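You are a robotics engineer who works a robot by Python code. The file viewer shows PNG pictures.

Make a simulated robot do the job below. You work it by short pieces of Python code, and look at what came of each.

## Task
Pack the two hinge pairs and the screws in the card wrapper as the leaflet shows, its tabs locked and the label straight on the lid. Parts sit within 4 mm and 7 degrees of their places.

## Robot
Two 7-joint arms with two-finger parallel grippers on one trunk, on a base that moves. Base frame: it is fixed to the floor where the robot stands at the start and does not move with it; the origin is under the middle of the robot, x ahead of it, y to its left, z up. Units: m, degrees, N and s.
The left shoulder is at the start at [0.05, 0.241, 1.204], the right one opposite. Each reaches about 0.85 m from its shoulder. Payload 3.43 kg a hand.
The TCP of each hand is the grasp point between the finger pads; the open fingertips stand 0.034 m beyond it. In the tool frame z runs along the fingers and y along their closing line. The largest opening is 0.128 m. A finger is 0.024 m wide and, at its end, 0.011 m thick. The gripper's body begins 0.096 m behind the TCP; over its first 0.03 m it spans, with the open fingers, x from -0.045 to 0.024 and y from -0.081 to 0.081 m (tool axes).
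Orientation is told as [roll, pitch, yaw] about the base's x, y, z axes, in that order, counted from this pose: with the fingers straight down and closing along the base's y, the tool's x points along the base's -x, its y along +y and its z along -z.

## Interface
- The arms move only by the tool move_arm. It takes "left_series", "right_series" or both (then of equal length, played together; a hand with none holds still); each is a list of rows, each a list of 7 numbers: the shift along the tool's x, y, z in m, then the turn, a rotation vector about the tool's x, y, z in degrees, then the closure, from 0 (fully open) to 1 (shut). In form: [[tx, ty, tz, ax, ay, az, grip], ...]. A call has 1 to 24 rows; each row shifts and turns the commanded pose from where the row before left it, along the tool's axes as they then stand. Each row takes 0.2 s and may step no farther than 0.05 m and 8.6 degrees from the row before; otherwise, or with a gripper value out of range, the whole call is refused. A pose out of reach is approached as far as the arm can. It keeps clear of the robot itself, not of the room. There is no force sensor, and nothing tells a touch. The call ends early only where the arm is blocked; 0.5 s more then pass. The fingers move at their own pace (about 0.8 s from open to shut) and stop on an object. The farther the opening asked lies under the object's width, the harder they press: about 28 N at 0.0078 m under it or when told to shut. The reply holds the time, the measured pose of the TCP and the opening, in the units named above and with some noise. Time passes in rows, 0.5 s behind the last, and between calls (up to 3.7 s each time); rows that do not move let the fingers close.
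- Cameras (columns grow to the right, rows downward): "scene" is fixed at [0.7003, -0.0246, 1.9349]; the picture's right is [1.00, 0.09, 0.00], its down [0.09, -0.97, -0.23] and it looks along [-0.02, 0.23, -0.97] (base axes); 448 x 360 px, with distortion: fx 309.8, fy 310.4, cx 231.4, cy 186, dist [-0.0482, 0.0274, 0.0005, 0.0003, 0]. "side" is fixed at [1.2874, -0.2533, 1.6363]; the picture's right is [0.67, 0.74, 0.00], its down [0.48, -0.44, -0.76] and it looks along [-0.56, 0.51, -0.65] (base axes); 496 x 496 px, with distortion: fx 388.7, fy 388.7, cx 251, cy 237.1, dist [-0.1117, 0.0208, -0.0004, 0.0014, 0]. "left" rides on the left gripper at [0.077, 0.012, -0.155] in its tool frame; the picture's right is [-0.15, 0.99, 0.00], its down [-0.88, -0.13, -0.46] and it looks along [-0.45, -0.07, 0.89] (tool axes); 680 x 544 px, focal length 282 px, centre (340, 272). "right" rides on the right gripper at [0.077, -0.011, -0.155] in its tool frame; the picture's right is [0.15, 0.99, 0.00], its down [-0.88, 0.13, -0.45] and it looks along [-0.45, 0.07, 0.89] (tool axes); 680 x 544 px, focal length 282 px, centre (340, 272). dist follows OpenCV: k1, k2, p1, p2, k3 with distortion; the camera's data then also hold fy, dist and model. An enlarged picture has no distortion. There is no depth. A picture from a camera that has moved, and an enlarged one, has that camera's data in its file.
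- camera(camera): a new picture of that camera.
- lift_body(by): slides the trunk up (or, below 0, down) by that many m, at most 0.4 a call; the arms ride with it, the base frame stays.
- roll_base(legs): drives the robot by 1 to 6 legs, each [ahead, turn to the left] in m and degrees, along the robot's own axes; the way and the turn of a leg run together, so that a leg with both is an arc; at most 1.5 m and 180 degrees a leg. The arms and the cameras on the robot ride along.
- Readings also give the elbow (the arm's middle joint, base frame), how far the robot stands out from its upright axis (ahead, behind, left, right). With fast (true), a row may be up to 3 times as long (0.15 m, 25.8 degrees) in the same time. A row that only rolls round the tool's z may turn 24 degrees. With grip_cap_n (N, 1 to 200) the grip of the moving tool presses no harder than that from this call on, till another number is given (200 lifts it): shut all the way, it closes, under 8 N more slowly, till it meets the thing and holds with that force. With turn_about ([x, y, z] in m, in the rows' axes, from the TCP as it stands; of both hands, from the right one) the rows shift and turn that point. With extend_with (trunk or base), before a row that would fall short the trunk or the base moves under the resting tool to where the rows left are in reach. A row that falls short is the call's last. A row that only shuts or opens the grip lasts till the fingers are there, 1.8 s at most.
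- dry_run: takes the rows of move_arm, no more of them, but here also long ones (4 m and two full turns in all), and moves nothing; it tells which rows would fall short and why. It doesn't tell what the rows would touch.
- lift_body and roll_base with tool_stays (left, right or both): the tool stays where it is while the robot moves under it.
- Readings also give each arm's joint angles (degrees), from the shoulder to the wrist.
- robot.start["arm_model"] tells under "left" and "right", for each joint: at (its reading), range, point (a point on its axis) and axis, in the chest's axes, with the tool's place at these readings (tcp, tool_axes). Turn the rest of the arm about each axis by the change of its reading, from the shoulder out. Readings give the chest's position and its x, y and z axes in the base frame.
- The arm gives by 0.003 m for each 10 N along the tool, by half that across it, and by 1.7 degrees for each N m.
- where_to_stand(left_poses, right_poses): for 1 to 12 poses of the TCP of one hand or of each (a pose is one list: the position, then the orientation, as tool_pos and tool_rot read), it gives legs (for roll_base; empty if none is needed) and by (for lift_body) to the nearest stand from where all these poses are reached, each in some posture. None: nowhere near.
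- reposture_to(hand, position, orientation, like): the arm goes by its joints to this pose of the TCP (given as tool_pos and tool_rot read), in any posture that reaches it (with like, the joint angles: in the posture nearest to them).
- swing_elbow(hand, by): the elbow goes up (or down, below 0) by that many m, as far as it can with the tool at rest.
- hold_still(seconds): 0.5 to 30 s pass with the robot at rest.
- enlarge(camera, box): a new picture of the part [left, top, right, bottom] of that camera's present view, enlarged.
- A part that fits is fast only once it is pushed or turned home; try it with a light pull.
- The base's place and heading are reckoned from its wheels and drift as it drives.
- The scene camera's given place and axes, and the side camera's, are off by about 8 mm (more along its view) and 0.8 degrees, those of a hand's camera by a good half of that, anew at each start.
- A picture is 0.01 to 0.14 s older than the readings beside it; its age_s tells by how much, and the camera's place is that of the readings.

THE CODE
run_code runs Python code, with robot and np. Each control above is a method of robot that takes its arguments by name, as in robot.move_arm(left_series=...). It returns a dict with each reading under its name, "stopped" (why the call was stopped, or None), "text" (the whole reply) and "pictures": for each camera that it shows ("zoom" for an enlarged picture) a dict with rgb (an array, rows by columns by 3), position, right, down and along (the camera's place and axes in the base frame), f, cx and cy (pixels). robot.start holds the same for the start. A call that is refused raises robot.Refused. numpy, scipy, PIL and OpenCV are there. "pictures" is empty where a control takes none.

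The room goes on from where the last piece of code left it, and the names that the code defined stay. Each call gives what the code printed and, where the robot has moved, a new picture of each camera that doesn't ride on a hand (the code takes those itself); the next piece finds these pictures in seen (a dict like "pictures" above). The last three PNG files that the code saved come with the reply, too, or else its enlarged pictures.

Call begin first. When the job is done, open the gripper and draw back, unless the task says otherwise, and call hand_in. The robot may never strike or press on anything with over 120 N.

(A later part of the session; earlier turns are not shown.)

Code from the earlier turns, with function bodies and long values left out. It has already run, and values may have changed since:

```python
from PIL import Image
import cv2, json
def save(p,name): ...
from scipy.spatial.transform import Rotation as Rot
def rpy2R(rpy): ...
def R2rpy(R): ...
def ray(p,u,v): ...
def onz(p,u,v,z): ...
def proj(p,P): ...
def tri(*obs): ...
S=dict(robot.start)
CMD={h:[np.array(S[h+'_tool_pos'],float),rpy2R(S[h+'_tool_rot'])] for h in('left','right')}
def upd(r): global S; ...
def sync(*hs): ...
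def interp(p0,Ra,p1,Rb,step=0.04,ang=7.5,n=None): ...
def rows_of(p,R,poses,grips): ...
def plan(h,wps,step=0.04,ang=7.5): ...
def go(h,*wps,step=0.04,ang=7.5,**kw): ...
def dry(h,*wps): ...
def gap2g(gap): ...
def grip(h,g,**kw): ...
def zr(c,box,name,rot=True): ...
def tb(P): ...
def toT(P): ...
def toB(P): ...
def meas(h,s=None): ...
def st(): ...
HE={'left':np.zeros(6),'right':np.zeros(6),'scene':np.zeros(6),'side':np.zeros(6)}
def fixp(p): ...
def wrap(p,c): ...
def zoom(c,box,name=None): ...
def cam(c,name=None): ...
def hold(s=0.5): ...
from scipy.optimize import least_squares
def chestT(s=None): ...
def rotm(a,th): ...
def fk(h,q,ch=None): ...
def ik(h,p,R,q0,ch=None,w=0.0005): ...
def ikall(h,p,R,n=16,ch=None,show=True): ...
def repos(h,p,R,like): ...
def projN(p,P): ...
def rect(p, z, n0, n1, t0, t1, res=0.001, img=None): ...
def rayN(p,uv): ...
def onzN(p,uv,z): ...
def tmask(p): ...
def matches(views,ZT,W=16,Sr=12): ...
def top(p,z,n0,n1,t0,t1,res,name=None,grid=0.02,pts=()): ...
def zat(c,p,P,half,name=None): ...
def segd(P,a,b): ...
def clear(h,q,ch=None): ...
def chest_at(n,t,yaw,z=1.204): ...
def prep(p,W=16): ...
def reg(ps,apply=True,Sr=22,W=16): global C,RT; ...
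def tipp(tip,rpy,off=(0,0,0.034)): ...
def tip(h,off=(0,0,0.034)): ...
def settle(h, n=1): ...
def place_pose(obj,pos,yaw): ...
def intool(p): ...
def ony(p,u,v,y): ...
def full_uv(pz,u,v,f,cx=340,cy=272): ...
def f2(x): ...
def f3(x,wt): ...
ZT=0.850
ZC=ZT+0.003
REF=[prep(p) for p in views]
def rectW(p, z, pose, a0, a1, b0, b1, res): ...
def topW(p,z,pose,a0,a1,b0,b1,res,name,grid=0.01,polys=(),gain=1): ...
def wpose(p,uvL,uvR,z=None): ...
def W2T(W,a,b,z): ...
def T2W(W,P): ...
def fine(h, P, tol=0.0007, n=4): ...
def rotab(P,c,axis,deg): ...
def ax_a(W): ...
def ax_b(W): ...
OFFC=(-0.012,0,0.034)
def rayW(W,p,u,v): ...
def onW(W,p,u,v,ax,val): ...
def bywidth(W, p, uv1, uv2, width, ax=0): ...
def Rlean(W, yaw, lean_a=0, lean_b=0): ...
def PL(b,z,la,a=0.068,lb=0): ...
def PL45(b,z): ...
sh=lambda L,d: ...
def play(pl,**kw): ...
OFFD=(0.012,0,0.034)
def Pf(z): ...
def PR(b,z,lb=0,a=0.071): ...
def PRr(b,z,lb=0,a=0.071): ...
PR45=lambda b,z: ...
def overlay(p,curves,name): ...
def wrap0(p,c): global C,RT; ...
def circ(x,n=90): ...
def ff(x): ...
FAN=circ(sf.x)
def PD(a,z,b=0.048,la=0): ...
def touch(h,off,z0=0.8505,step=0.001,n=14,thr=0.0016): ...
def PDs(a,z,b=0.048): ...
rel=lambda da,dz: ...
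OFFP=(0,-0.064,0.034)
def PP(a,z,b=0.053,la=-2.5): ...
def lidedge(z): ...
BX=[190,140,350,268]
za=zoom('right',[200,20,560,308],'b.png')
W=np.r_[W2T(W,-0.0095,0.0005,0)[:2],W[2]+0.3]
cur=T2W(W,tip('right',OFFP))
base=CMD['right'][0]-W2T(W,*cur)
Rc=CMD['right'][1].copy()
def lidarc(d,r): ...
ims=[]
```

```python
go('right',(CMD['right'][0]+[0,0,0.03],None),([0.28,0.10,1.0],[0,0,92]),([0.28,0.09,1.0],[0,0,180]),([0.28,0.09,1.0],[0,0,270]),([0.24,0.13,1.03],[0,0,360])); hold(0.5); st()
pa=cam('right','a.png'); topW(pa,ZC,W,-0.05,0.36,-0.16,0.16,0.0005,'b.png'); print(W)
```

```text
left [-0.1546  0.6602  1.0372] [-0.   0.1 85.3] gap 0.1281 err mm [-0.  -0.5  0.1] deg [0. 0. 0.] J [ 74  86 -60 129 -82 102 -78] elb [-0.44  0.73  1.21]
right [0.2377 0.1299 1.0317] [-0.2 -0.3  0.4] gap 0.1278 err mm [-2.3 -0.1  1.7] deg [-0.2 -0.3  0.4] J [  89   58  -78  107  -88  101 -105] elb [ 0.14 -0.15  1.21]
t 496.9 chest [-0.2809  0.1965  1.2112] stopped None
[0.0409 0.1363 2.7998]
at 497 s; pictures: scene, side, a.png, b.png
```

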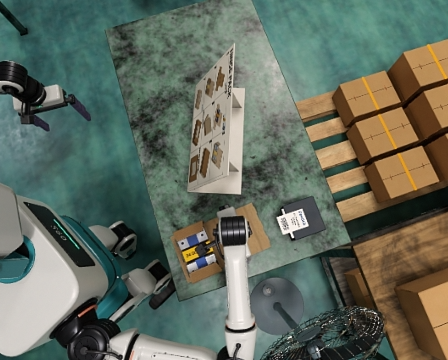

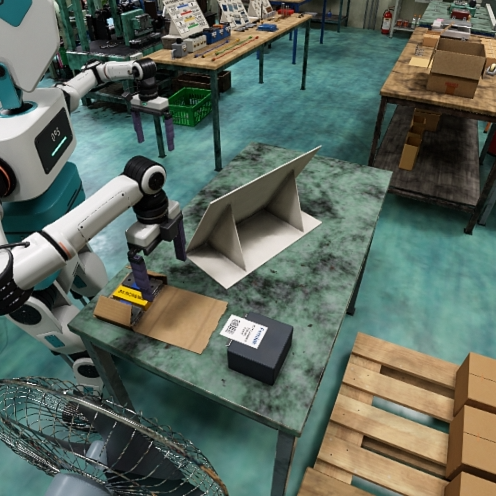

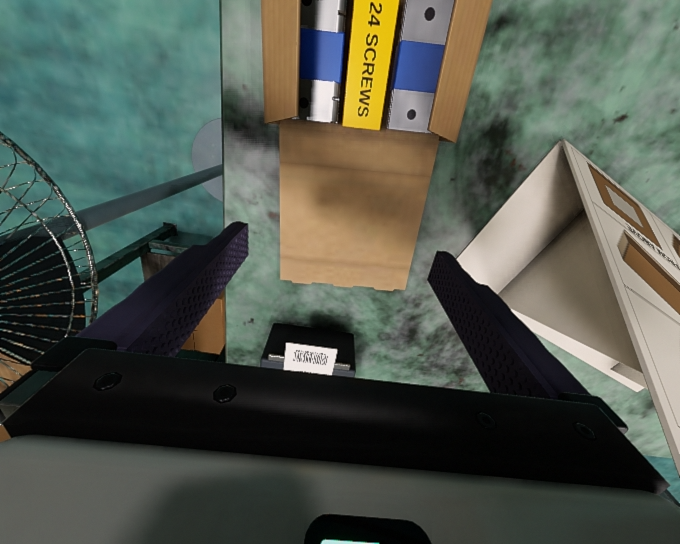

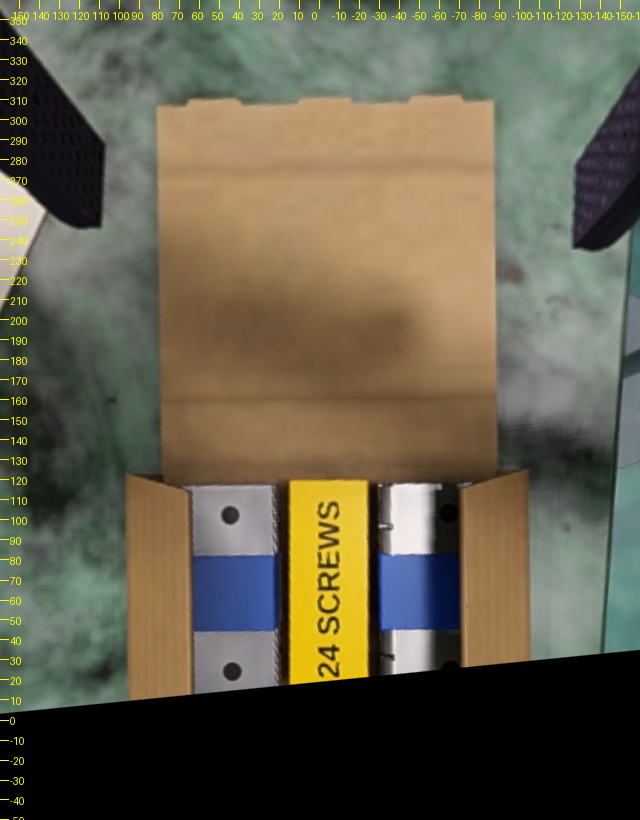

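```python
def wfar(p,uvL,uvR):
    w=wpose(p,uvL,uvR); return np.r_[W2T(w,-0.3095,0,0)[:2],w[2]]
W=np.r_[W2T(W,0.3078,-0.003,0)[:2],W[2]+0.85]; W=np.r_[W2T(W,-0.3095,0,0)[:2],W[2]]; print(W)
OFFQ=(0,0.064,0.034)
def PQ(b,z,a=0.285): return tipp(W2T(W,a,b,z),Rlean(W,0,0,-2.5),off=OFFQ)
p_,R_=PQ(0.09,0.85); print(p_+R_@np.array([0,-0.064,0.034]))
cr=W2T(W,0.055,0,0.85)
r=dry('right',PQ(0.09,0.93),PQ(0.09,0.85),rotab(PQ(0.083,0.85),cr,[0,0,1],-27))
go('right',PQ(0.090,0.93)); go('right',PQ(0.090,0.87),step=0.025); print(fine('right',PQ(0.089,0.853),n=2)); touch('right',OFFQ)
go('right',(CMD['right'][0]+[0,0,0.0008],None),(CMD['right'][0]+[0,0,0.0008]-ax_b(W)*0.006,None))
Pst=(CMD['right'][0].copy(),CMD['right'][1].copy())
go('right',*[rotab(Pst,cr,[0,0,1],-d) for d in np.arange(1.5,13,1.5)]); print(tip('right',OFFQ),(meas('right')[0]-CMD['right'][0])*1000)
pa=cam('right','a.png')
```

```text
[0.0396 0.1287 3.6498]
[0.3264 0.109  0.8556]
every row is in reach
[-0.1 -0.6  1.3]
touch [0.854  0.8528 0.8518 0.8518 0.85   0.85  ] over 0.0009000000000000119
[0.3361 0.1814 0.8506] [-0.5126  0.3109  1.5459]
at 510 s; pictures: scene, side, a.png
```

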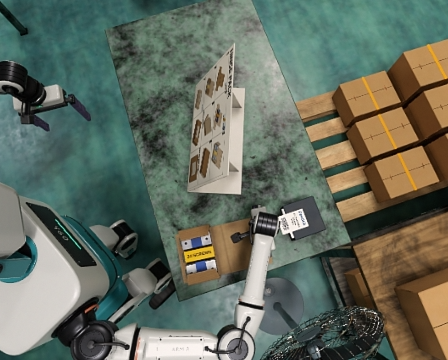

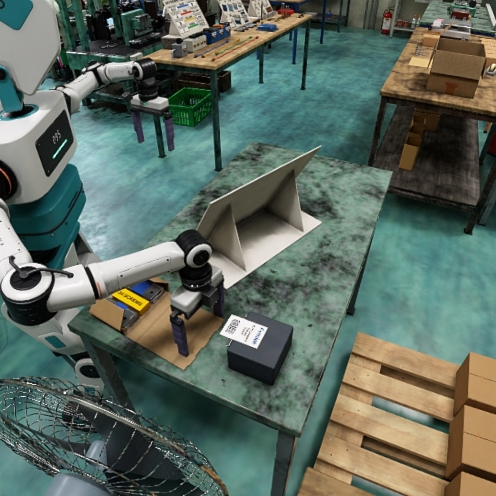

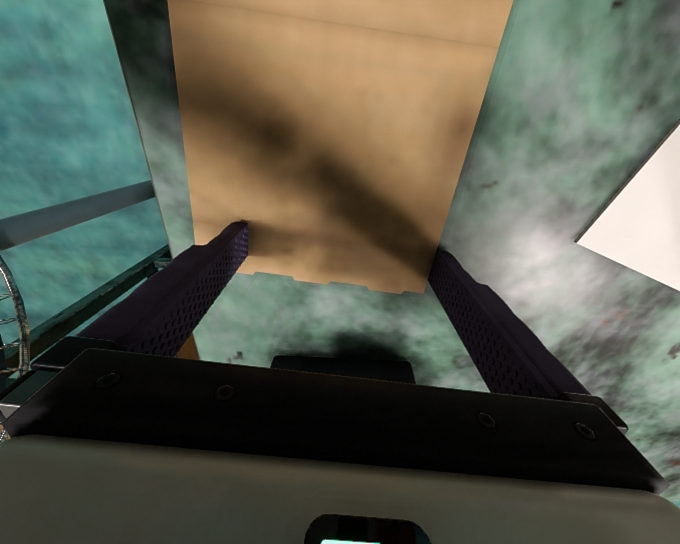

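```python
go('right',*[rotab(Pst,cr,[0,0,1],-d) for d in np.arange(13.5,27.1,1.5)]); hold(0.5); print(tip('right',OFFQ)); st()
go('right',(CMD['right'][0]+CMD['right'][1][:,1]*0.004,None)); go('right',(CMD['right'][0]+[0,0,0.06],None),step=0.02)
go('right',([0.20,0.07,1.03],[0,0,-24])); hold(0.5)
pa=cam('right','a.png'); Wg=np.r_[(cr+Rot.from_euler('z',-27,degrees=True).apply(W2T(W,0,0,0.85)-cr))[:2],W[2]-27]; print(Wg)
topW(pa,ZC,Wg,-0.05,0.36,-0.16,0.16,0.0005,'b.png')
```

```text
[0.3399 0.1163 0.8511]
left [-0.1545  0.6602  1.0372] [-0.   0.1 85.3] gap 0.1281 err mm [ 0.1 -0.5  0.1] deg [0. 0. 0.] J [ 75  86 -59 128 -81 103 -77] elb [-0.44  0.73  1.2 ]
right [0.3152 0.0586 0.8872] [ -1.9   0.  -23.2] gap 0.1278 err mm [-1.2 -0.5  1.9] deg [ 0.3 -0.4  0.3] J [  74   61  -82   90  -98   85 -102] elb [ 0.13 -0.17  1.16]
t 512.7 chest [-0.2815  0.1958  1.2035] stopped None
[  0.044    0.154  -23.3502]
at 516 s; pictures: scene, side, a.png, b.png
```

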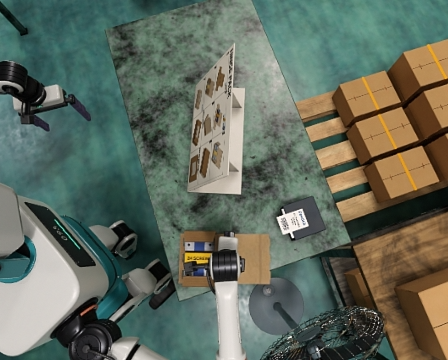

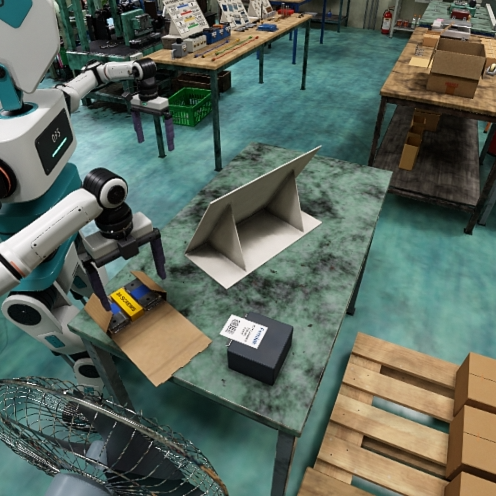

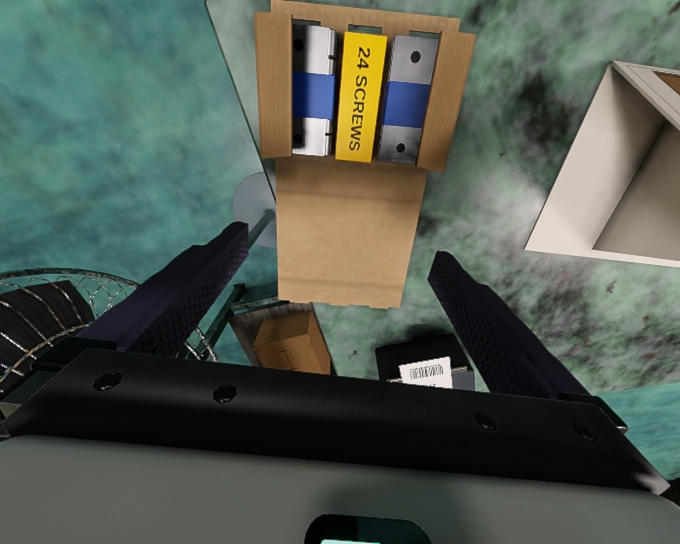

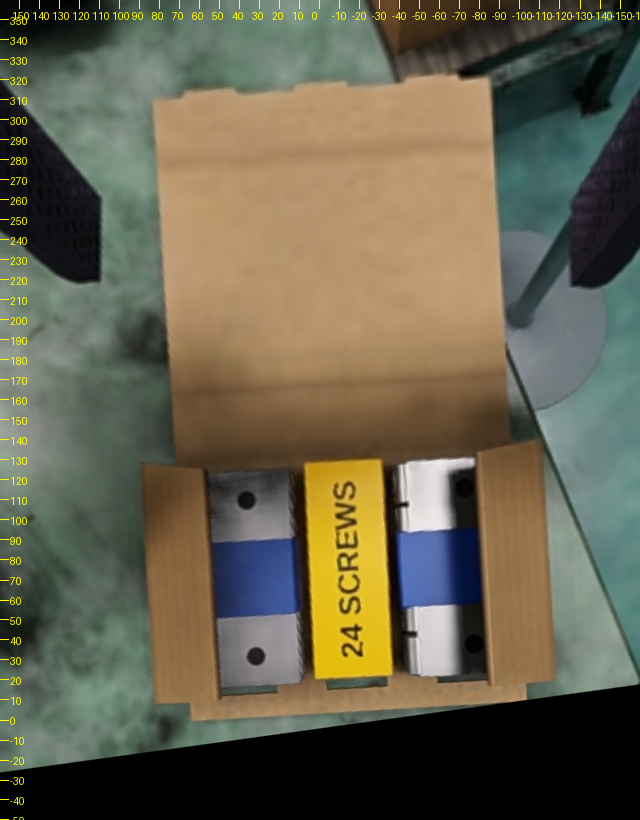

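```python
W=np.r_[W2T(Wg,0.3155,-0.001,0)[:2],Wg[2]+3.6]; W=np.r_[W2T(W,-0.3095,0,0)[:2],W[2]]; print(W)
grip('right',1.0,grip_cap_n=20)
def PD(a,z,b=-0.064,la=0): return tipp(W2T(W,a,b,z),Rlean(W,0,la,0),off=OFFD)
print(W2T(W,0.313,-0.052,0),W2T(W,0.313,-0.076,0))
def clearF(h,q):
    p,R,pts=fk(h,q); F=np.vstack([FAN,(FAN-FAN.mean(0))*0.8+FAN.mean(0)+[0,0.045,0],(FAN-FAN.mean(0))*0.4+FAN.mean(0)+[0,0.07,0]])
    return [round(float(x),3) for x in (segd(F,pts[1],pts[3]),segd(F,pts[3],pts[5]),segd(F,pts[5],p))]
r=dry('right',PD(0.32,0.93,la=-3),PD(0.32,0.835,la=-3),PD(0.27,0.95),PD(0.2,1.0),PD(0.125,1.01))
go('right',PD(0.30,0.97,b=-0.04),PD(0.322,0.92,la=-3)); hold(0.5); st(); print(clearF('right',S['right_joint angles']))
go('right',PD(0.321,0.87,la=-3),step=0.02); hold(0.5); st(); print(clearF('right',S['right_joint angles']))
za=zoom('right',[240,140,460,316],'a.png'); topW(za,ZC,W,0.24,0.36,-0.11,0.03,0.0002,'b.png')
```

```text
[  0.042    0.1326 -19.7502]
[ 0.319  -0.0221  0.    ] [ 0.3109 -0.0447  0.    ]
every row is in reach
left [-0.1546  0.6602  1.0372] [-0.   0.1 85.3] gap 0.1281 err mm [-0.  -0.5  0.1] deg [0. 0. 0.] J [ 74  86 -60 129 -81 102 -78] elb [-0.44  0.73  1.21]
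right [ 0.3356 -0.039   0.954 ] [  0.2   2.5 -19.3] gap 0.0 err mm [-0.8  2.1  0.7] deg [ 0.  -0.5  0.4] J [  76   72  -75   85  -92   92 -123] elb [ 0.1  -0.21  1.19]
t 522.7 chest [-0.28    0.1965  1.208 ] stopped None
[0.157, 0.137, 0.151]
left [-0.1546  0.6602  1.0373] [-0.   0.1 85.3] gap 0.1281 err mm [-0.  -0.5  0.2] deg [0. 0. 0.] J [ 74  86 -60 129 -81 102 -78] elb [-0.44  0.73  1.21]
right [ 0.3351 -0.0384  0.9063] [  0.3   2.4 -19.3] gap 0.0 err mm [-0.3  2.3  3. ] deg [ 0.1 -0.7  0.4] J [  71   72  -77   84  -93   85 -123] elb [ 0.09 -0.21  1.18]
t 524.1 chest [-0.2799  0.1965  1.208 ] stopped None
[0.152, 0.124, 0.151]
at 524 s; pictures: scene, side, a.png, b.png
```

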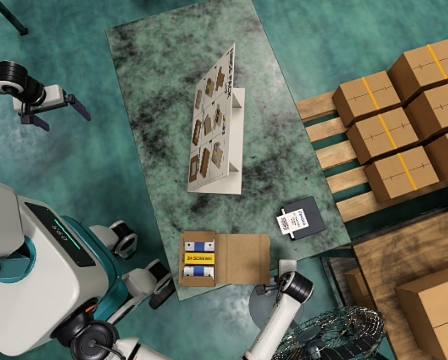

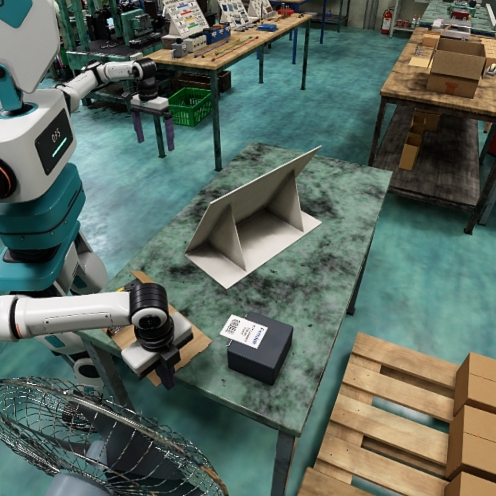

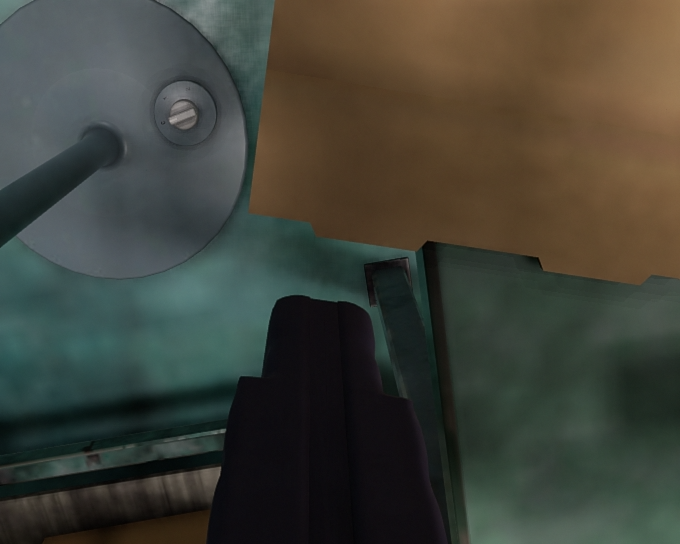

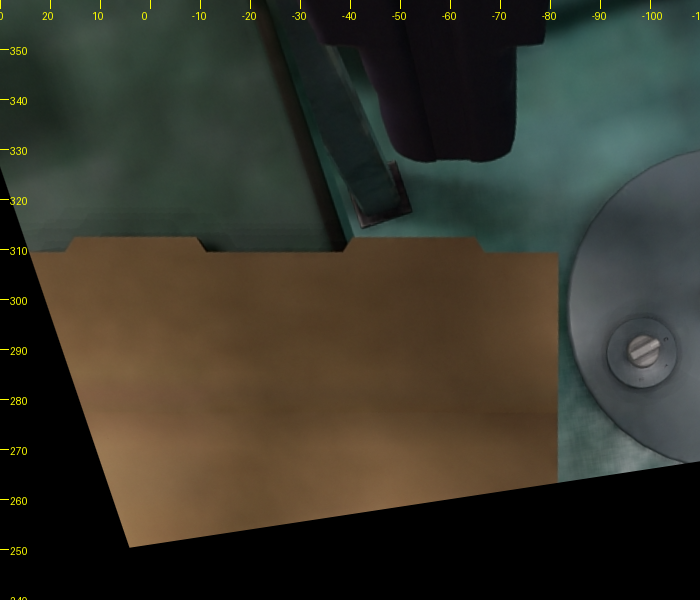

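```python
go('right',PD(0.319,0.838,b=-0.067,la=-3),step=0.015); print(fine('right',PD(0.316,0.836,b=-0.066,la=-3),n=3))
dofs=CMD['right'][0]-PD(0.316,0.836,b=-0.066,la=-3)[0]; Rc=CMD['right'][1].copy()
def lidarc(d,r,dep=0.015):
    return (PD(0.1285+r*np.cos(np.radians(d))-0.0008,0.851+r*np.sin(np.radians(d))-dep,b=-0.066,la=-3)[0]+dofs,Rc)
ims=[]; BX=[260,170,420,298]
for seg in [[(0,0.1835),(0.5,0.182),(2,0.181),(5,0.180)],[(9,0.179),(13,0.178)],[(19,0.177),(25,0.176)]]:
    go('right',*[lidarc(*x) for x in seg]); z_=zoom('right',BX); ims.append(z_['rgb'][150:540,180:520]); print(T2W(W,tip('right',OFFD)),(meas('right')[0]-CMD['right'][0])*1000)
Image.fromarray(np.hstack(ims)).save('a.png'); zoom('side',[70,250,250,410],'b.png')
```

```text
[-0.8 -1.3  0.3]
[ 0.3091 -0.0671  0.8517] [ 0.8776 -0.7607  3.2257]
[ 0.3022 -0.0677  0.875 ] [-0.3261 -1.1445  2.1724]
[ 0.2893 -0.0663  0.9101] [ 1.1301 -0.065   2.9329]
at 532 s; pictures: scene, side, a.png, b.png
```

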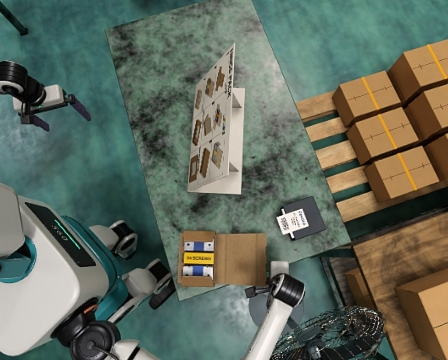

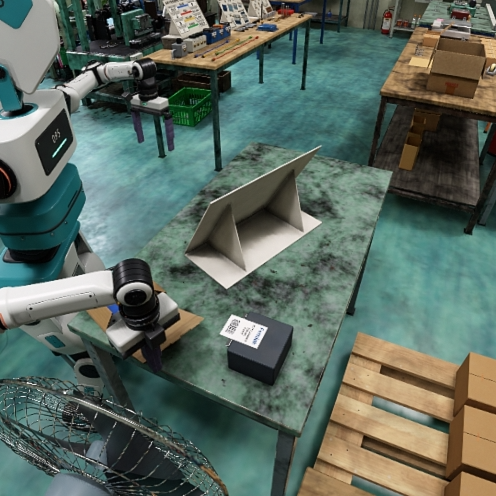

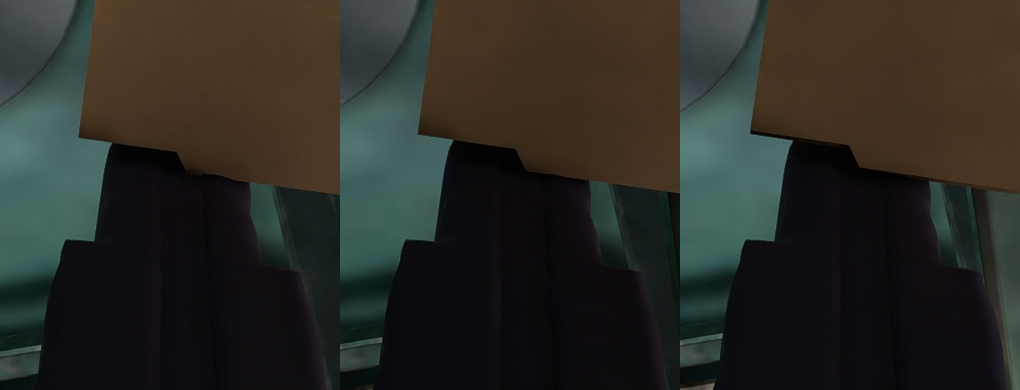

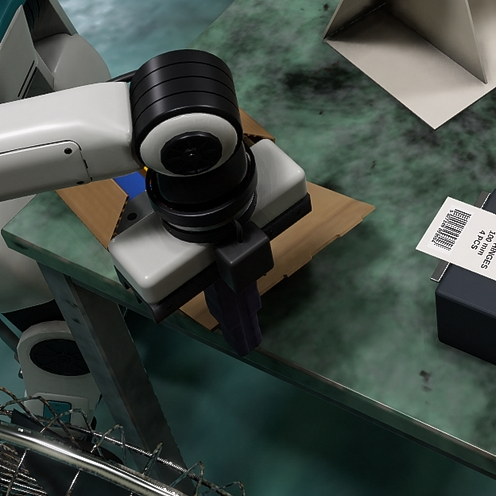

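```python
def lidarc2(d,r,la):
    p,R=tipp(W2T(W,0.1285+r*np.cos(np.radians(d)),-0.066,0.851+r*np.sin(np.radians(d))),Rlean(W,0,la,0),off=(0.012,0,0.034-0.015))
    return (p+dofs,R)
seg=[lidarc2(d,0.177+0.002*(d-25)/65,-3) for d in np.arange(31,91,6)]
r=dry('right',*seg,lidarc2(100,0.179,0),lidarc2(108,0.179,10))
go('right',*seg); hold(0.5); st(); print(T2W(W,tip('right',OFFD)))
pa=cam('right','a.png'); zoom('side',[60,220,240,400],'b.png')
```

```text
right hand would fall short: row 12 (row 12: joint 4 at its end (1 is at the shoulder); short by 0.012 m and 4.0 degrees; the last pose is in reach with the trunk moved by -0.1 m; with extend_with the robot looks for a place from which the rows are in reach)
left [-0.1545  0.6601  1.0373] [-0.   0.1 85.3] gap 0.1281 err mm [ 0.1 -0.6  0.2] deg [0. 0. 0.] J [ 75  86 -60 129 -81 102 -77] elb [-0.44  0.73  1.21]
right [0.1644 0.0169 1.0456] [  0.4   2.8 -19.4] gap 0.0 err mm [-3.7  0.3  1.2] deg [ 0.3 -0.3  0.3] J [ 84  84 -68 126 -78 103 -92] elb [ 0.05 -0.25  1.21]
t 534.7 chest [-0.2814  0.1969  1.2073] stopped None
[ 0.1407 -0.0673  1.0122]
at 535 s; pictures: scene, side, a.png, b.png
```

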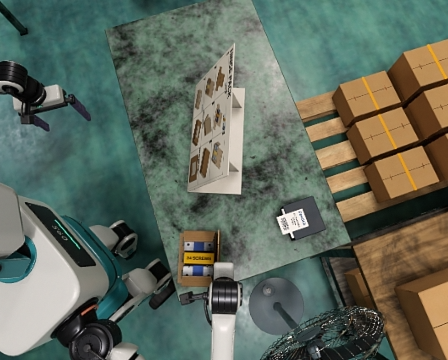

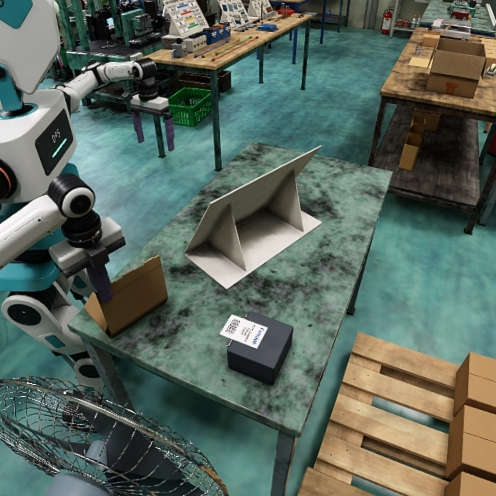

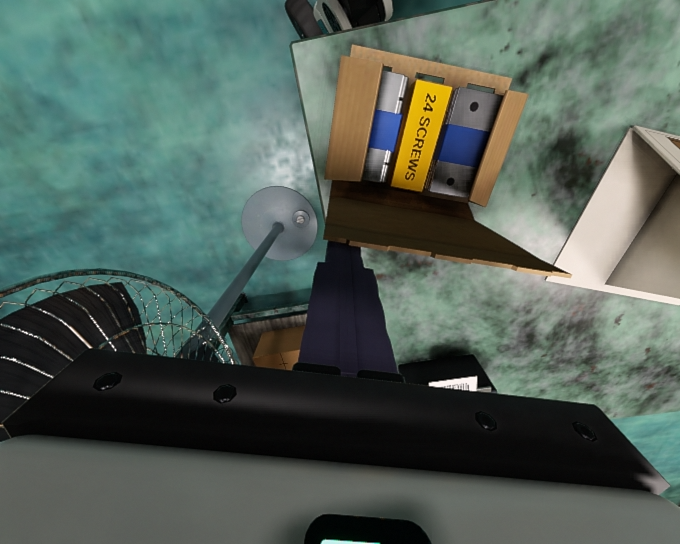

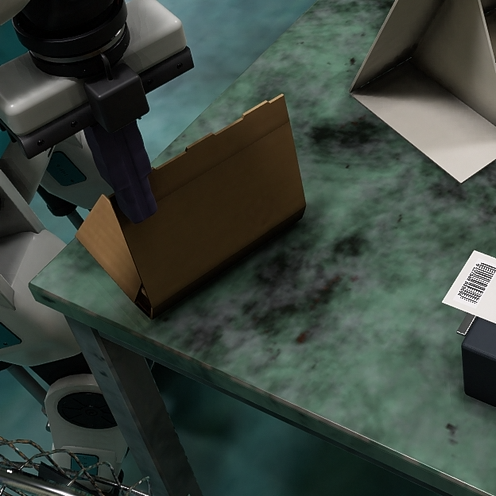

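```python
print(wpose(pa,(512,79),(352,45)),W)
go('right',(CMD['right'][0]+[0,0,-0.002]-ax_a(W)*0.006,None))
t0_=meas('right')[0]
r=upd(robot.roll_base(legs=[[0,-25],[-0.07,0]],tool_stays='right')); sync(); hold(0.5); st(); print(meas('right')[0]-t0_)
pa=cam('right','a.png'); pb=cam('left','b.png'); reg([pa,pb]); sync(); zoom('side',[60,220,240,400],'c.png')
```

```text
width 0.16744609717737485
[  0.0404   0.1362 -20.6022] [  0.042    0.1326 -19.7502]
left [-0.0397  0.5625  1.0377] [ 0.1  0.2 60.3] gap 0.1281 err mm [-0.2 -0.   0. ] deg [0. 0. 0.] J [ 74  86 -58 128 -81 103 -77] elb [-0.27  0.74  1.21]
right [0.1597 0.0166 1.0426] [  0.2   2.8 -19.7] gap 0.0 err mm [-0.2 -0.2  0. ] deg [0. 0. 0.] J [  89   35  -76   85  -89  104 -109] elb [-0.03 -0.2   1.21]
t 541.5 chest [-0.3505  0.1952  1.2068] stopped None
[-0.0006 -0.0015 -0.0001]
reg n 462 inl 371 shift mm [ 2.0707 -0.1217] yaw 0.31269901919828536 median shift [-0.7473  0.6341] span [0.054 0.24 ] [0.234 0.756]
at 541 s; pictures: scene, side, a.png, b.png, c.png
```

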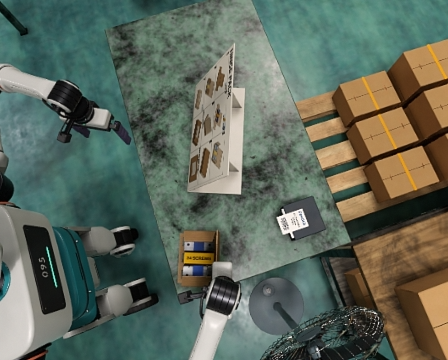

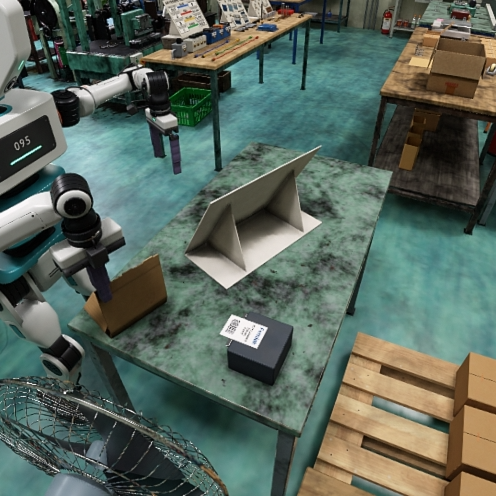

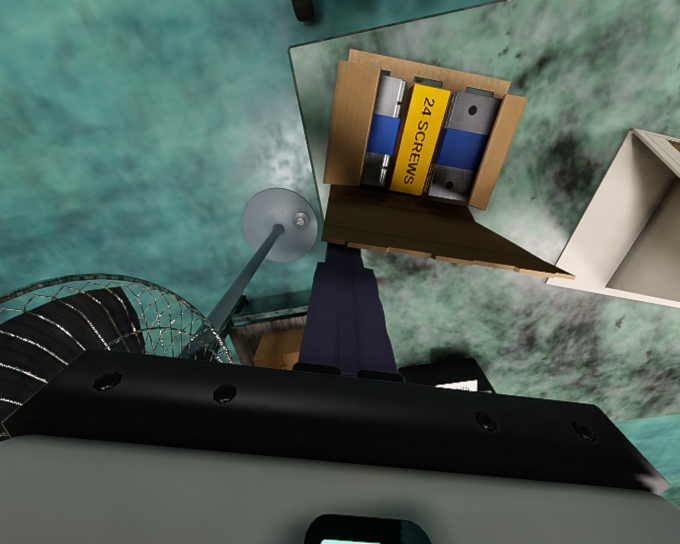

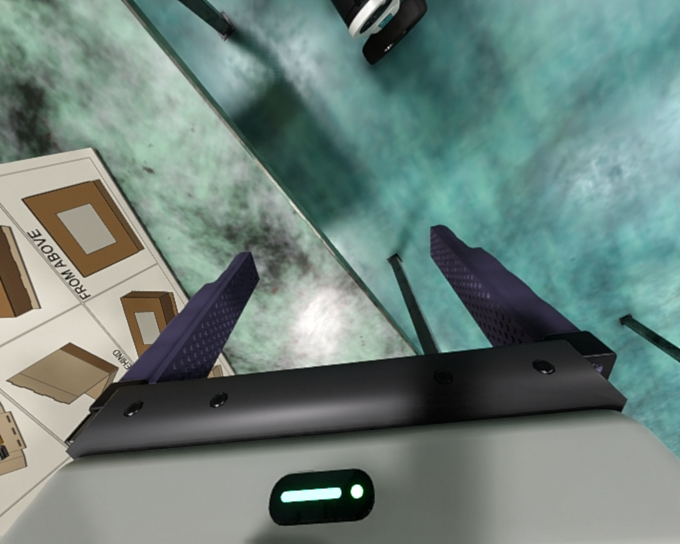

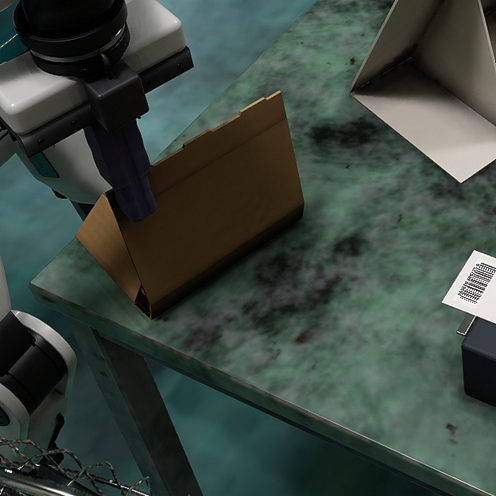

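```python
_zoom=zoom
def zoom(c,box,name=None):
    raw=robot.enlarge(camera=c,box=list(map(int,box)))['pictures']['zoom']
    p=wrap0(raw,c) if c in('side','scene') else wrap(raw,c)
    if name: save(p,name)
    return p
zs_=[zoom('side',b) for b in ([60,250,200,390],[150,260,290,400],[110,180,250,320],[250,250,390,390])]
def gm(p):
    im=cv2.GaussianBlur(p['rgb'],(5,5),0).astype(int); R,G,B=im[...,0],im[...,1],im[...,2]
    m=((G>=R-2)&(G>=B-2)&(G>25)).astype(np.uint8)*255; m[:3]=0;m[-3:]=0;m[:,:3]=0;m[:,-3:]=0; return m
for it in range(2):
    OB=[]
    for p in zs_:
        fixp(p); im,P=rect(p,ZT,0.015,0.62,0.015,0.95); m,_=rect(p,ZT,0.015,0.62,0.015,0.95,img=gm(p))
        g=cv2.cvtColor(im,cv2.COLOR_RGB2GRAY).astype(np.float32); g=np.log(g+15); g=cv2.GaussianBlur(g,(0,0),1.0)-cv2.GaussianBlur(g,(0,0),6)
        m=cv2.erode((m>250).astype(np.uint8),np.ones((33,33),np.uint8)); Wd=16;Sr=30 if it==0 else 8
        for rg,rm,_ in REF:
            mm=m&rm
            for y in range(Wd+Sr,mm.shape[0]-Wd-Sr,12):
                for x in range(Wd+Sr,mm.shape[1]-Wd-Sr,12):
                    if not mm[y,x]: continue
                    c=cv2.matchTemplate(rg[y-Wd-Sr:y+Wd+Sr+1,x-Wd-Sr:x+Wd+Sr+1],g[y-Wd:y+Wd+1,x-Wd:x+Wd+1],cv2.TM_CCOEFF_NORMED)
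                    v,u=np.unravel_index(c.argmax(),c.shape)
                    if c[v,u]<0.75 or min(u,v)==0 or max(u,v)==2*Sr: continue
                    OB.append((ray(p,*projN(p,P[y,x]))[1]@np.array([p['right'],p['down'],p['along']]).T,P[y,x]-0.001*np.array([v-Sr,u-Sr,0])))
    Dc=np.array([o[0] for o in OB]); X=np.array([o[1] for o in OB]); p=zs_[0]
    def fs(x):
        HE['side']=x.copy(); fixp(p); d=Dc@np.array([p['right'],p['down'],p['along']]); Y=p['position']+d*((ZT-p['position'][2])/d[:,2])[:,None]
        return np.r_[((Y-X)[:,:2]*1000).ravel(),x[:3]/0.008,x[3:]/0.014]
    ss=least_squares(fs,HE['side'],loss='cauchy',f_scale=1.0,x_scale=0.001); r=fs(ss.x); print(len(OB),ss.x,np.median(np.abs(r)))
pa=cam('right'); za=zoom('right',[280,20,600,276],'a.png'); zs=zoom('side',[70,240,190,360],'b.png')
```

```text
755 [ 0.0049  0.0057  0.0009  0.0088 -0.0045  0.0007] 0.6000298784945568
923 [ 0.0036  0.0049  0.      0.0082 -0.0033  0.0001] 0.8698213533592791
at 541 s; pictures: a.png, b.png
```

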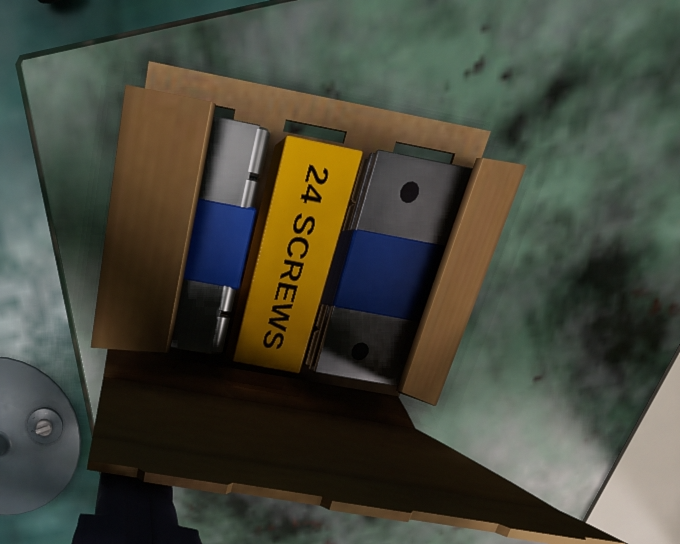

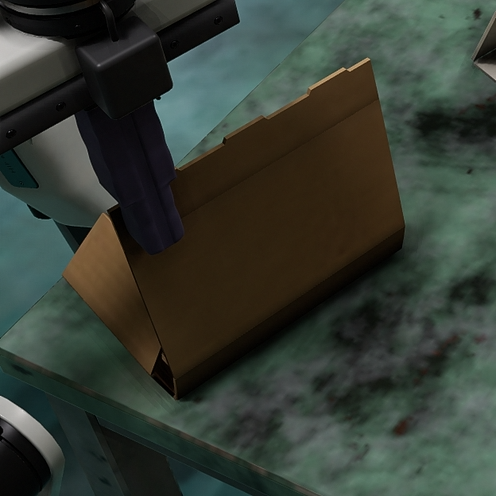

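```python
W=wpose(za,(490,131),(149,62)); print(W)
print('h2 L (hand)',onW(W,za,415,428,1,0.0833),'h2 side',bywidth(W,zs,(175,379),(405,226),0.1666,ax=1))
print('h3 side',bywidth(W,zs,(121,246),(379,97),0.1666,ax=1),'edge',bywidth(W,zs,(108,211),(370,57),0.1666,ax=1))
print('h1 side',onW(W,zs,177,400,2,0.85),onW(W,zs,403,250,2,0.85))
print('finger',T2W(W,tip('right',OFFD)))
print('screws',np.mean([T2W(W,onz(za,u,v,0.879)) for u,v in [(288,136),(362,151),(299,373),(233,361)]],0),'L holes',T2W(W,onz(za,409,191,0.875)),T2W(W,onz(za,360,351,0.875)))
```

```text
width 0.16692240458507196
[  0.0383   0.1335 -20.5014]
h2 L (hand) [0.1393 0.0833 0.884 ] h2 side (array([ 0.1408, -0.0797,  0.8805]), array([0.1407, 0.0869, 0.8805]))
h3 side (array([ 0.1425, -0.0808,  1.0023]), array([0.1445, 0.0857, 1.0004])) edge (array([ 0.1445, -0.0809,  1.0319]), array([0.1439, 0.0857, 1.0325]))
h1 side [ 0.1304 -0.0805  0.85  ] [0.1319 0.0863 0.85  ]
finger [ 0.1426 -0.0657  1.0092]
screws [ 0.0726 -0.0005  0.879 ] L holes [0.034  0.0453 0.875 ] [0.1069 0.0456 0.875 ]
at 541 s; pictures: none, as the robot has not moved
```

```python
def chain(t1,psi,L=0.1245,th=0.0013):
    t1,psi=np.radians([t1,psi]); return (0.1285+0.0348*np.cos(t1)+L*np.cos(psi)+th*np.sin(psi),0.8515+0.0348*np.sin(t1)+L*np.sin(psi)-th*np.cos(psi))
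def PLid(t1,psi,la=0,b=-0.0657,L=0.1245):
    a,z=chain(t1,psi,L); return PD(a,z,b=b,la=la)
w=[PLid(73,92,0),PLid(77,96,0),PLid(82,101,0),PLid(87,106,2)]
dry('right',*w,PLid(80,120,10),PLid(78,140,15),PLid(85,160,15),PLid(90,180,10))
go('right',*w); hold(0.5); st(); print(T2W(W,tip('right',OFFD)))
za=zoom('right',[280,20,600,320],'a.png'); zs=zoom('side',[70,240,190,360],'b.png')
```

```text
every row is in reach
left [-0.0407  0.5621  1.0377] [ 0.1  0.2 60.5] gap 0.1281 err mm [0. 0. 0.] deg [ 0.   0.  -0.1] J [ 73  86 -59 128 -81 102 -77] elb [-0.27  0.74  1.21]
right [0.115  0.0321 1.0423] [  0.1  -1.6 -20.5] gap 0.0 err mm [-1.5 -2.   1.6] deg [0.2 0.3 0. ] J [ 91  39 -79 102 -88 101 -96] elb [-0.04 -0.22  1.22]
t 543.2 chest [-0.35    0.1942  1.2083] stopped None
[ 0.0963 -0.068   1.008 ]
at 543 s; pictures: scene, side, a.png, b.png
```

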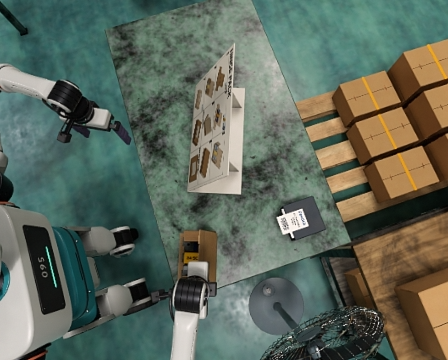

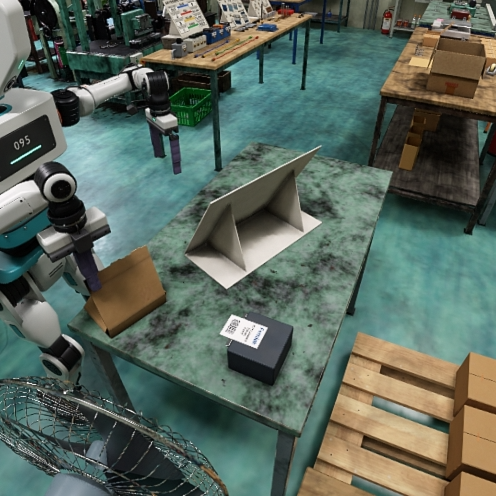

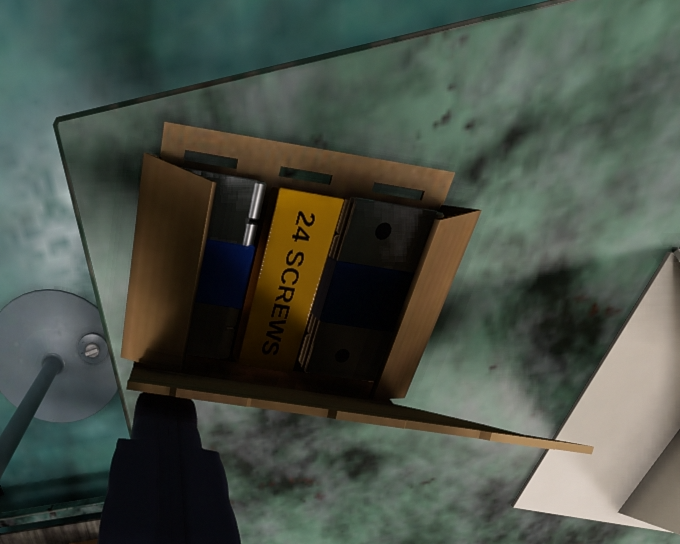

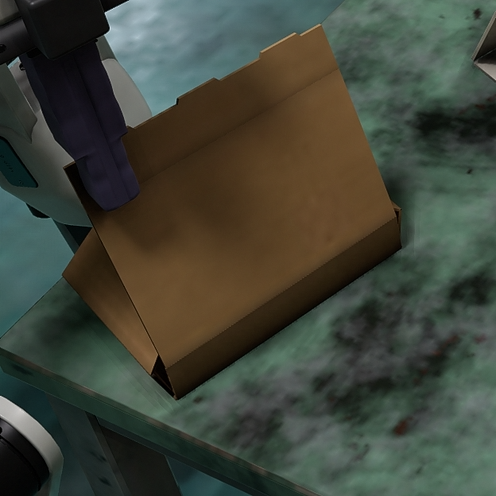

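```python
print('h2',bywidth(W,zs,(169,366),(398,215),0.1666,ax=1),onW(W,zs,169,366,1,-0.0805),'edge',onW(W,zs,65,166,1,-0.0805))
dofs=np.array([0.0015,0.002,-0.0012])
w=[PLid(85,111,4),PLid(82,116,6),PLid(79,122,8),PLid(77,128,10)]
go('right',*sh(w,dofs)); hold(0.5); print(T2W(W,tip('right',OFFD)),(meas('right')[0]-CMD['right'][0])*1000)
za=zoom('right',[280,60,600,360],'a.png'); zs=zoom('side',[70,240,190,360],'b.png')
```

```text
h2 (array([ 0.1304, -0.0776,  0.8812]), array([0.1303, 0.089 , 0.8813])) [ 0.142  -0.0805  0.8951] edge [ 0.0947 -0.0805  1.0292]
[ 0.0602 -0.0648  0.9845] [-1.5728 -1.0262  1.417 ]
at 545 s; pictures: scene, side, a.png, b.png
```

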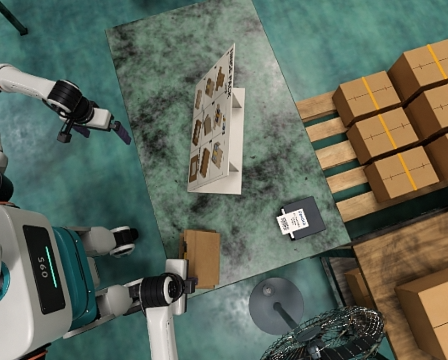

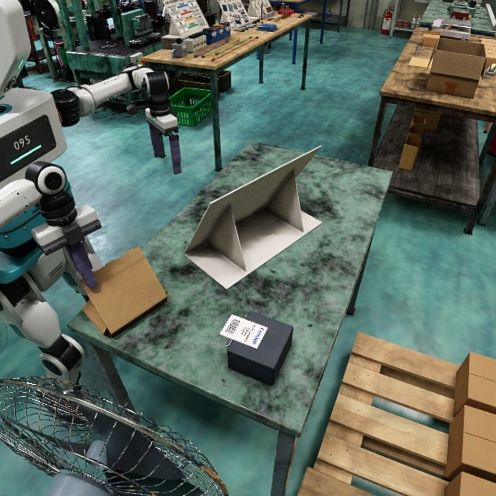

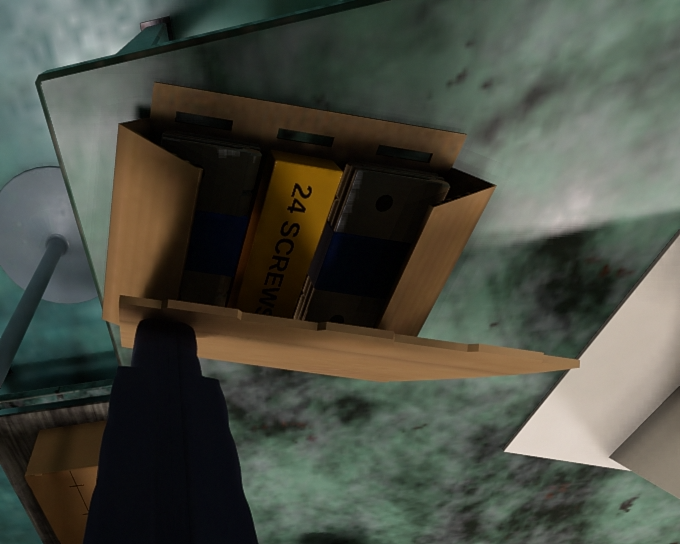

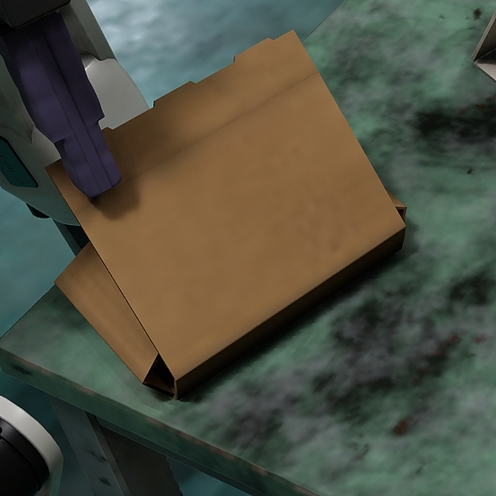

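```python
Wt=wpose(za,(467,134),(153,83)); print(Wt,W)
print('R h2',onW(Wt,za,120,123,0,0.0165),'R tip',onW(Wt,za,202,167,0,0.024),'L h2',onW(Wt,za,496,186,0,0.0165),'L tip',onW(Wt,za,435,205,0,0.024))
print('back h2',bywidth(Wt,zs,(174,378),(405,226),0.1666,ax=1),'edge',bywidth(Wt,zs,(46,166),(293,30),0.1666,ax=1))
```

```text
width 0.16768559109286013
[  0.0404   0.1333 -20.3794] [  0.0383   0.1335 -20.5014]
R h2 [ 0.0165 -0.0971  0.8763] R tip [ 0.024  -0.0556  0.9053] L h2 [0.0165 0.0925 0.8853] L tip [0.024  0.0546 0.909 ]
back h2 (array([ 0.1388, -0.0809,  0.8821]), array([0.1396, 0.0857, 0.8814])) edge (array([ 0.0441, -0.0794,  0.9925]), array([0.0443, 0.0872, 0.9922]))
at 545 s; pictures: none, as the robot has not moved
```

```python
dofs=np.array([0.0015,0.002,-0.0012])
w=[PLid(76,134,10),PLid(76,140,10),PLid(77,146,10),PLid(79,152,10),PLid(81,158,10)]
go('right',*sh(w,dofs)); hold(0.5); print(T2W(W,tip('right',OFFD)),(meas('right')[0]-CMD['right'][0])*1000); st()
za=zoom('right',[260,100,600,400],'a.png'); zs=zoom('side',[70,250,190,370],'b.png')
```

```text
[ 0.0193 -0.0636  0.9341] [-0.3894 -0.1653  1.5173]
left [-0.0408  0.5621  1.0377] [ 0.1  0.2 60.5] gap 0.1281 err mm [-0.  -0.1  0. ] deg [ 0.   0.  -0.1] J [ 73  86 -59 128 -81 102 -77] elb [-0.27  0.74  1.21]
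right [0.0397 0.0651 0.9696] [  0.   -9.8 -20.7] gap 0.0 err mm [-0.4 -0.2  1.5] deg [ 0.1  0.2 -0.2] J [  85   38  -86  124 -102   96  -74] elb [-0.04 -0.22  1.19]
t 546.7 chest [-0.35    0.1942  1.2083] stopped None
at 547 s; pictures: scene, side, a.png, b.png
```

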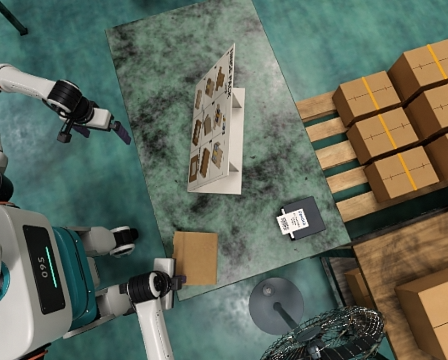

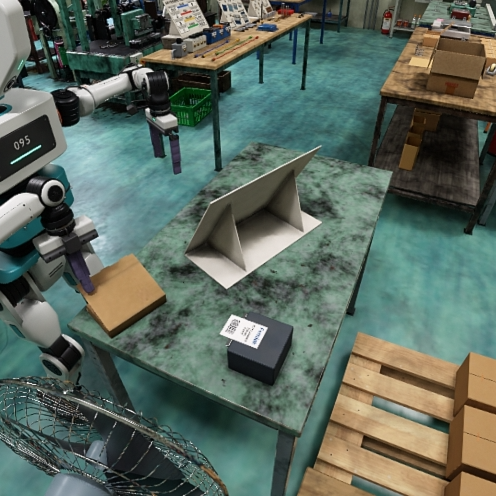

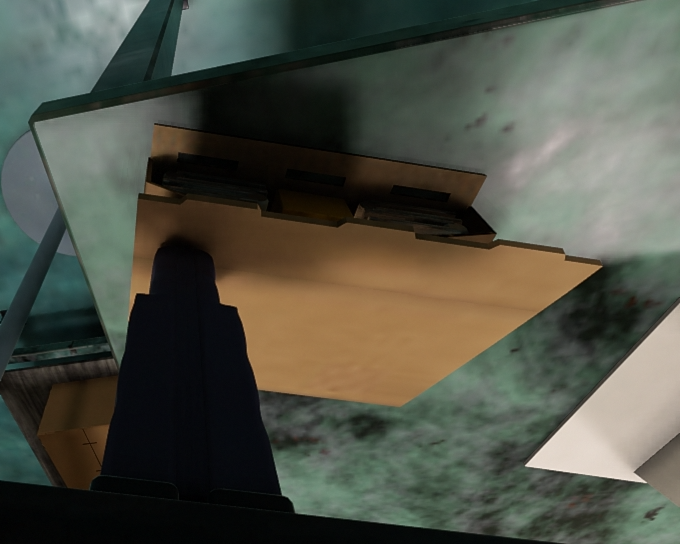

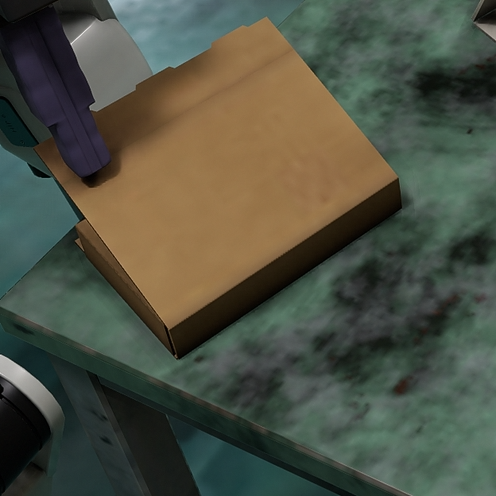

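```python
W=wpose(za,(487,174),(154,124)); print(W)
W=np.array([0.0400,0.1333,-20.4])
dofs=np.array([0.0005,0.001,-0.0012])
w=[PLid(84,163,10),PLid(87,168,10),PLid(89,173,10),PLid(90,177,10)]
go('right',*sh(w,dofs)); hold(0.5); print(T2W(W,tip('right',OFFD)),(meas('right')[0]-CMD['right'][0])*1000); st()
za=zoom('right',[260,100,600,400],'a.png'); zs=zoom('side',[70,250,190,370],'b.png')
def PH(a,b,z,lb=38,la=10): return tipp(W2T(W,a,b,z),Rlean(W,90,la,-lb),off=OFFC)
P=PH(0.045,0.03,0.888); print(P[0])
r=dry('left',([0.05,0.40,1.0],[0,15,70]),PH(0.045,0.05,0.93),P)
q,e,m=ik('left',*P,S['left_joint angles']); print(np.round(q),e,m,clear('left',q),fk('left',q)[2][[3,5]])
```

```text
width 0.16722816035538657
[  0.0384   0.1346 -20.1859]
[ 0.003  -0.0655  0.893 ] [-1.528  -0.4824  0.0187]
left [-0.0409  0.5621  1.0377] [ 0.1  0.2 60.5] gap 0.1281 err mm [-0.1 -0.1  0. ] deg [ 0.   0.  -0.1] J [ 73  86 -59 128 -81 102 -77] elb [-0.27  0.74  1.21]
right [0.0256 0.0687 0.9285] [  0.   -9.8 -20.7] gap 0.0 err mm [-1.5 -0.5  0. ] deg [ 0.1  0.2 -0.3] J [  80   38  -89  126 -109   93  -71] elb [-0.04 -0.22  1.16]
t 548.4 chest [-0.35    0.1942  1.2083] stopped None
[0.091  0.1582 0.9218]
every row is in reach
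[ 68.  28. -80.  95. -88.  58. -49.] 1.4800668070026986e-06 48.585188172873956 (np.float64(0.341), np.float64(0.145), np.float64(0.134)) [[-0.0445  0.5691  1.1045]
 [ 0.1024  0.3067  1.1048]]
at 548 s; pictures: scene, side, a.png, b.png
```

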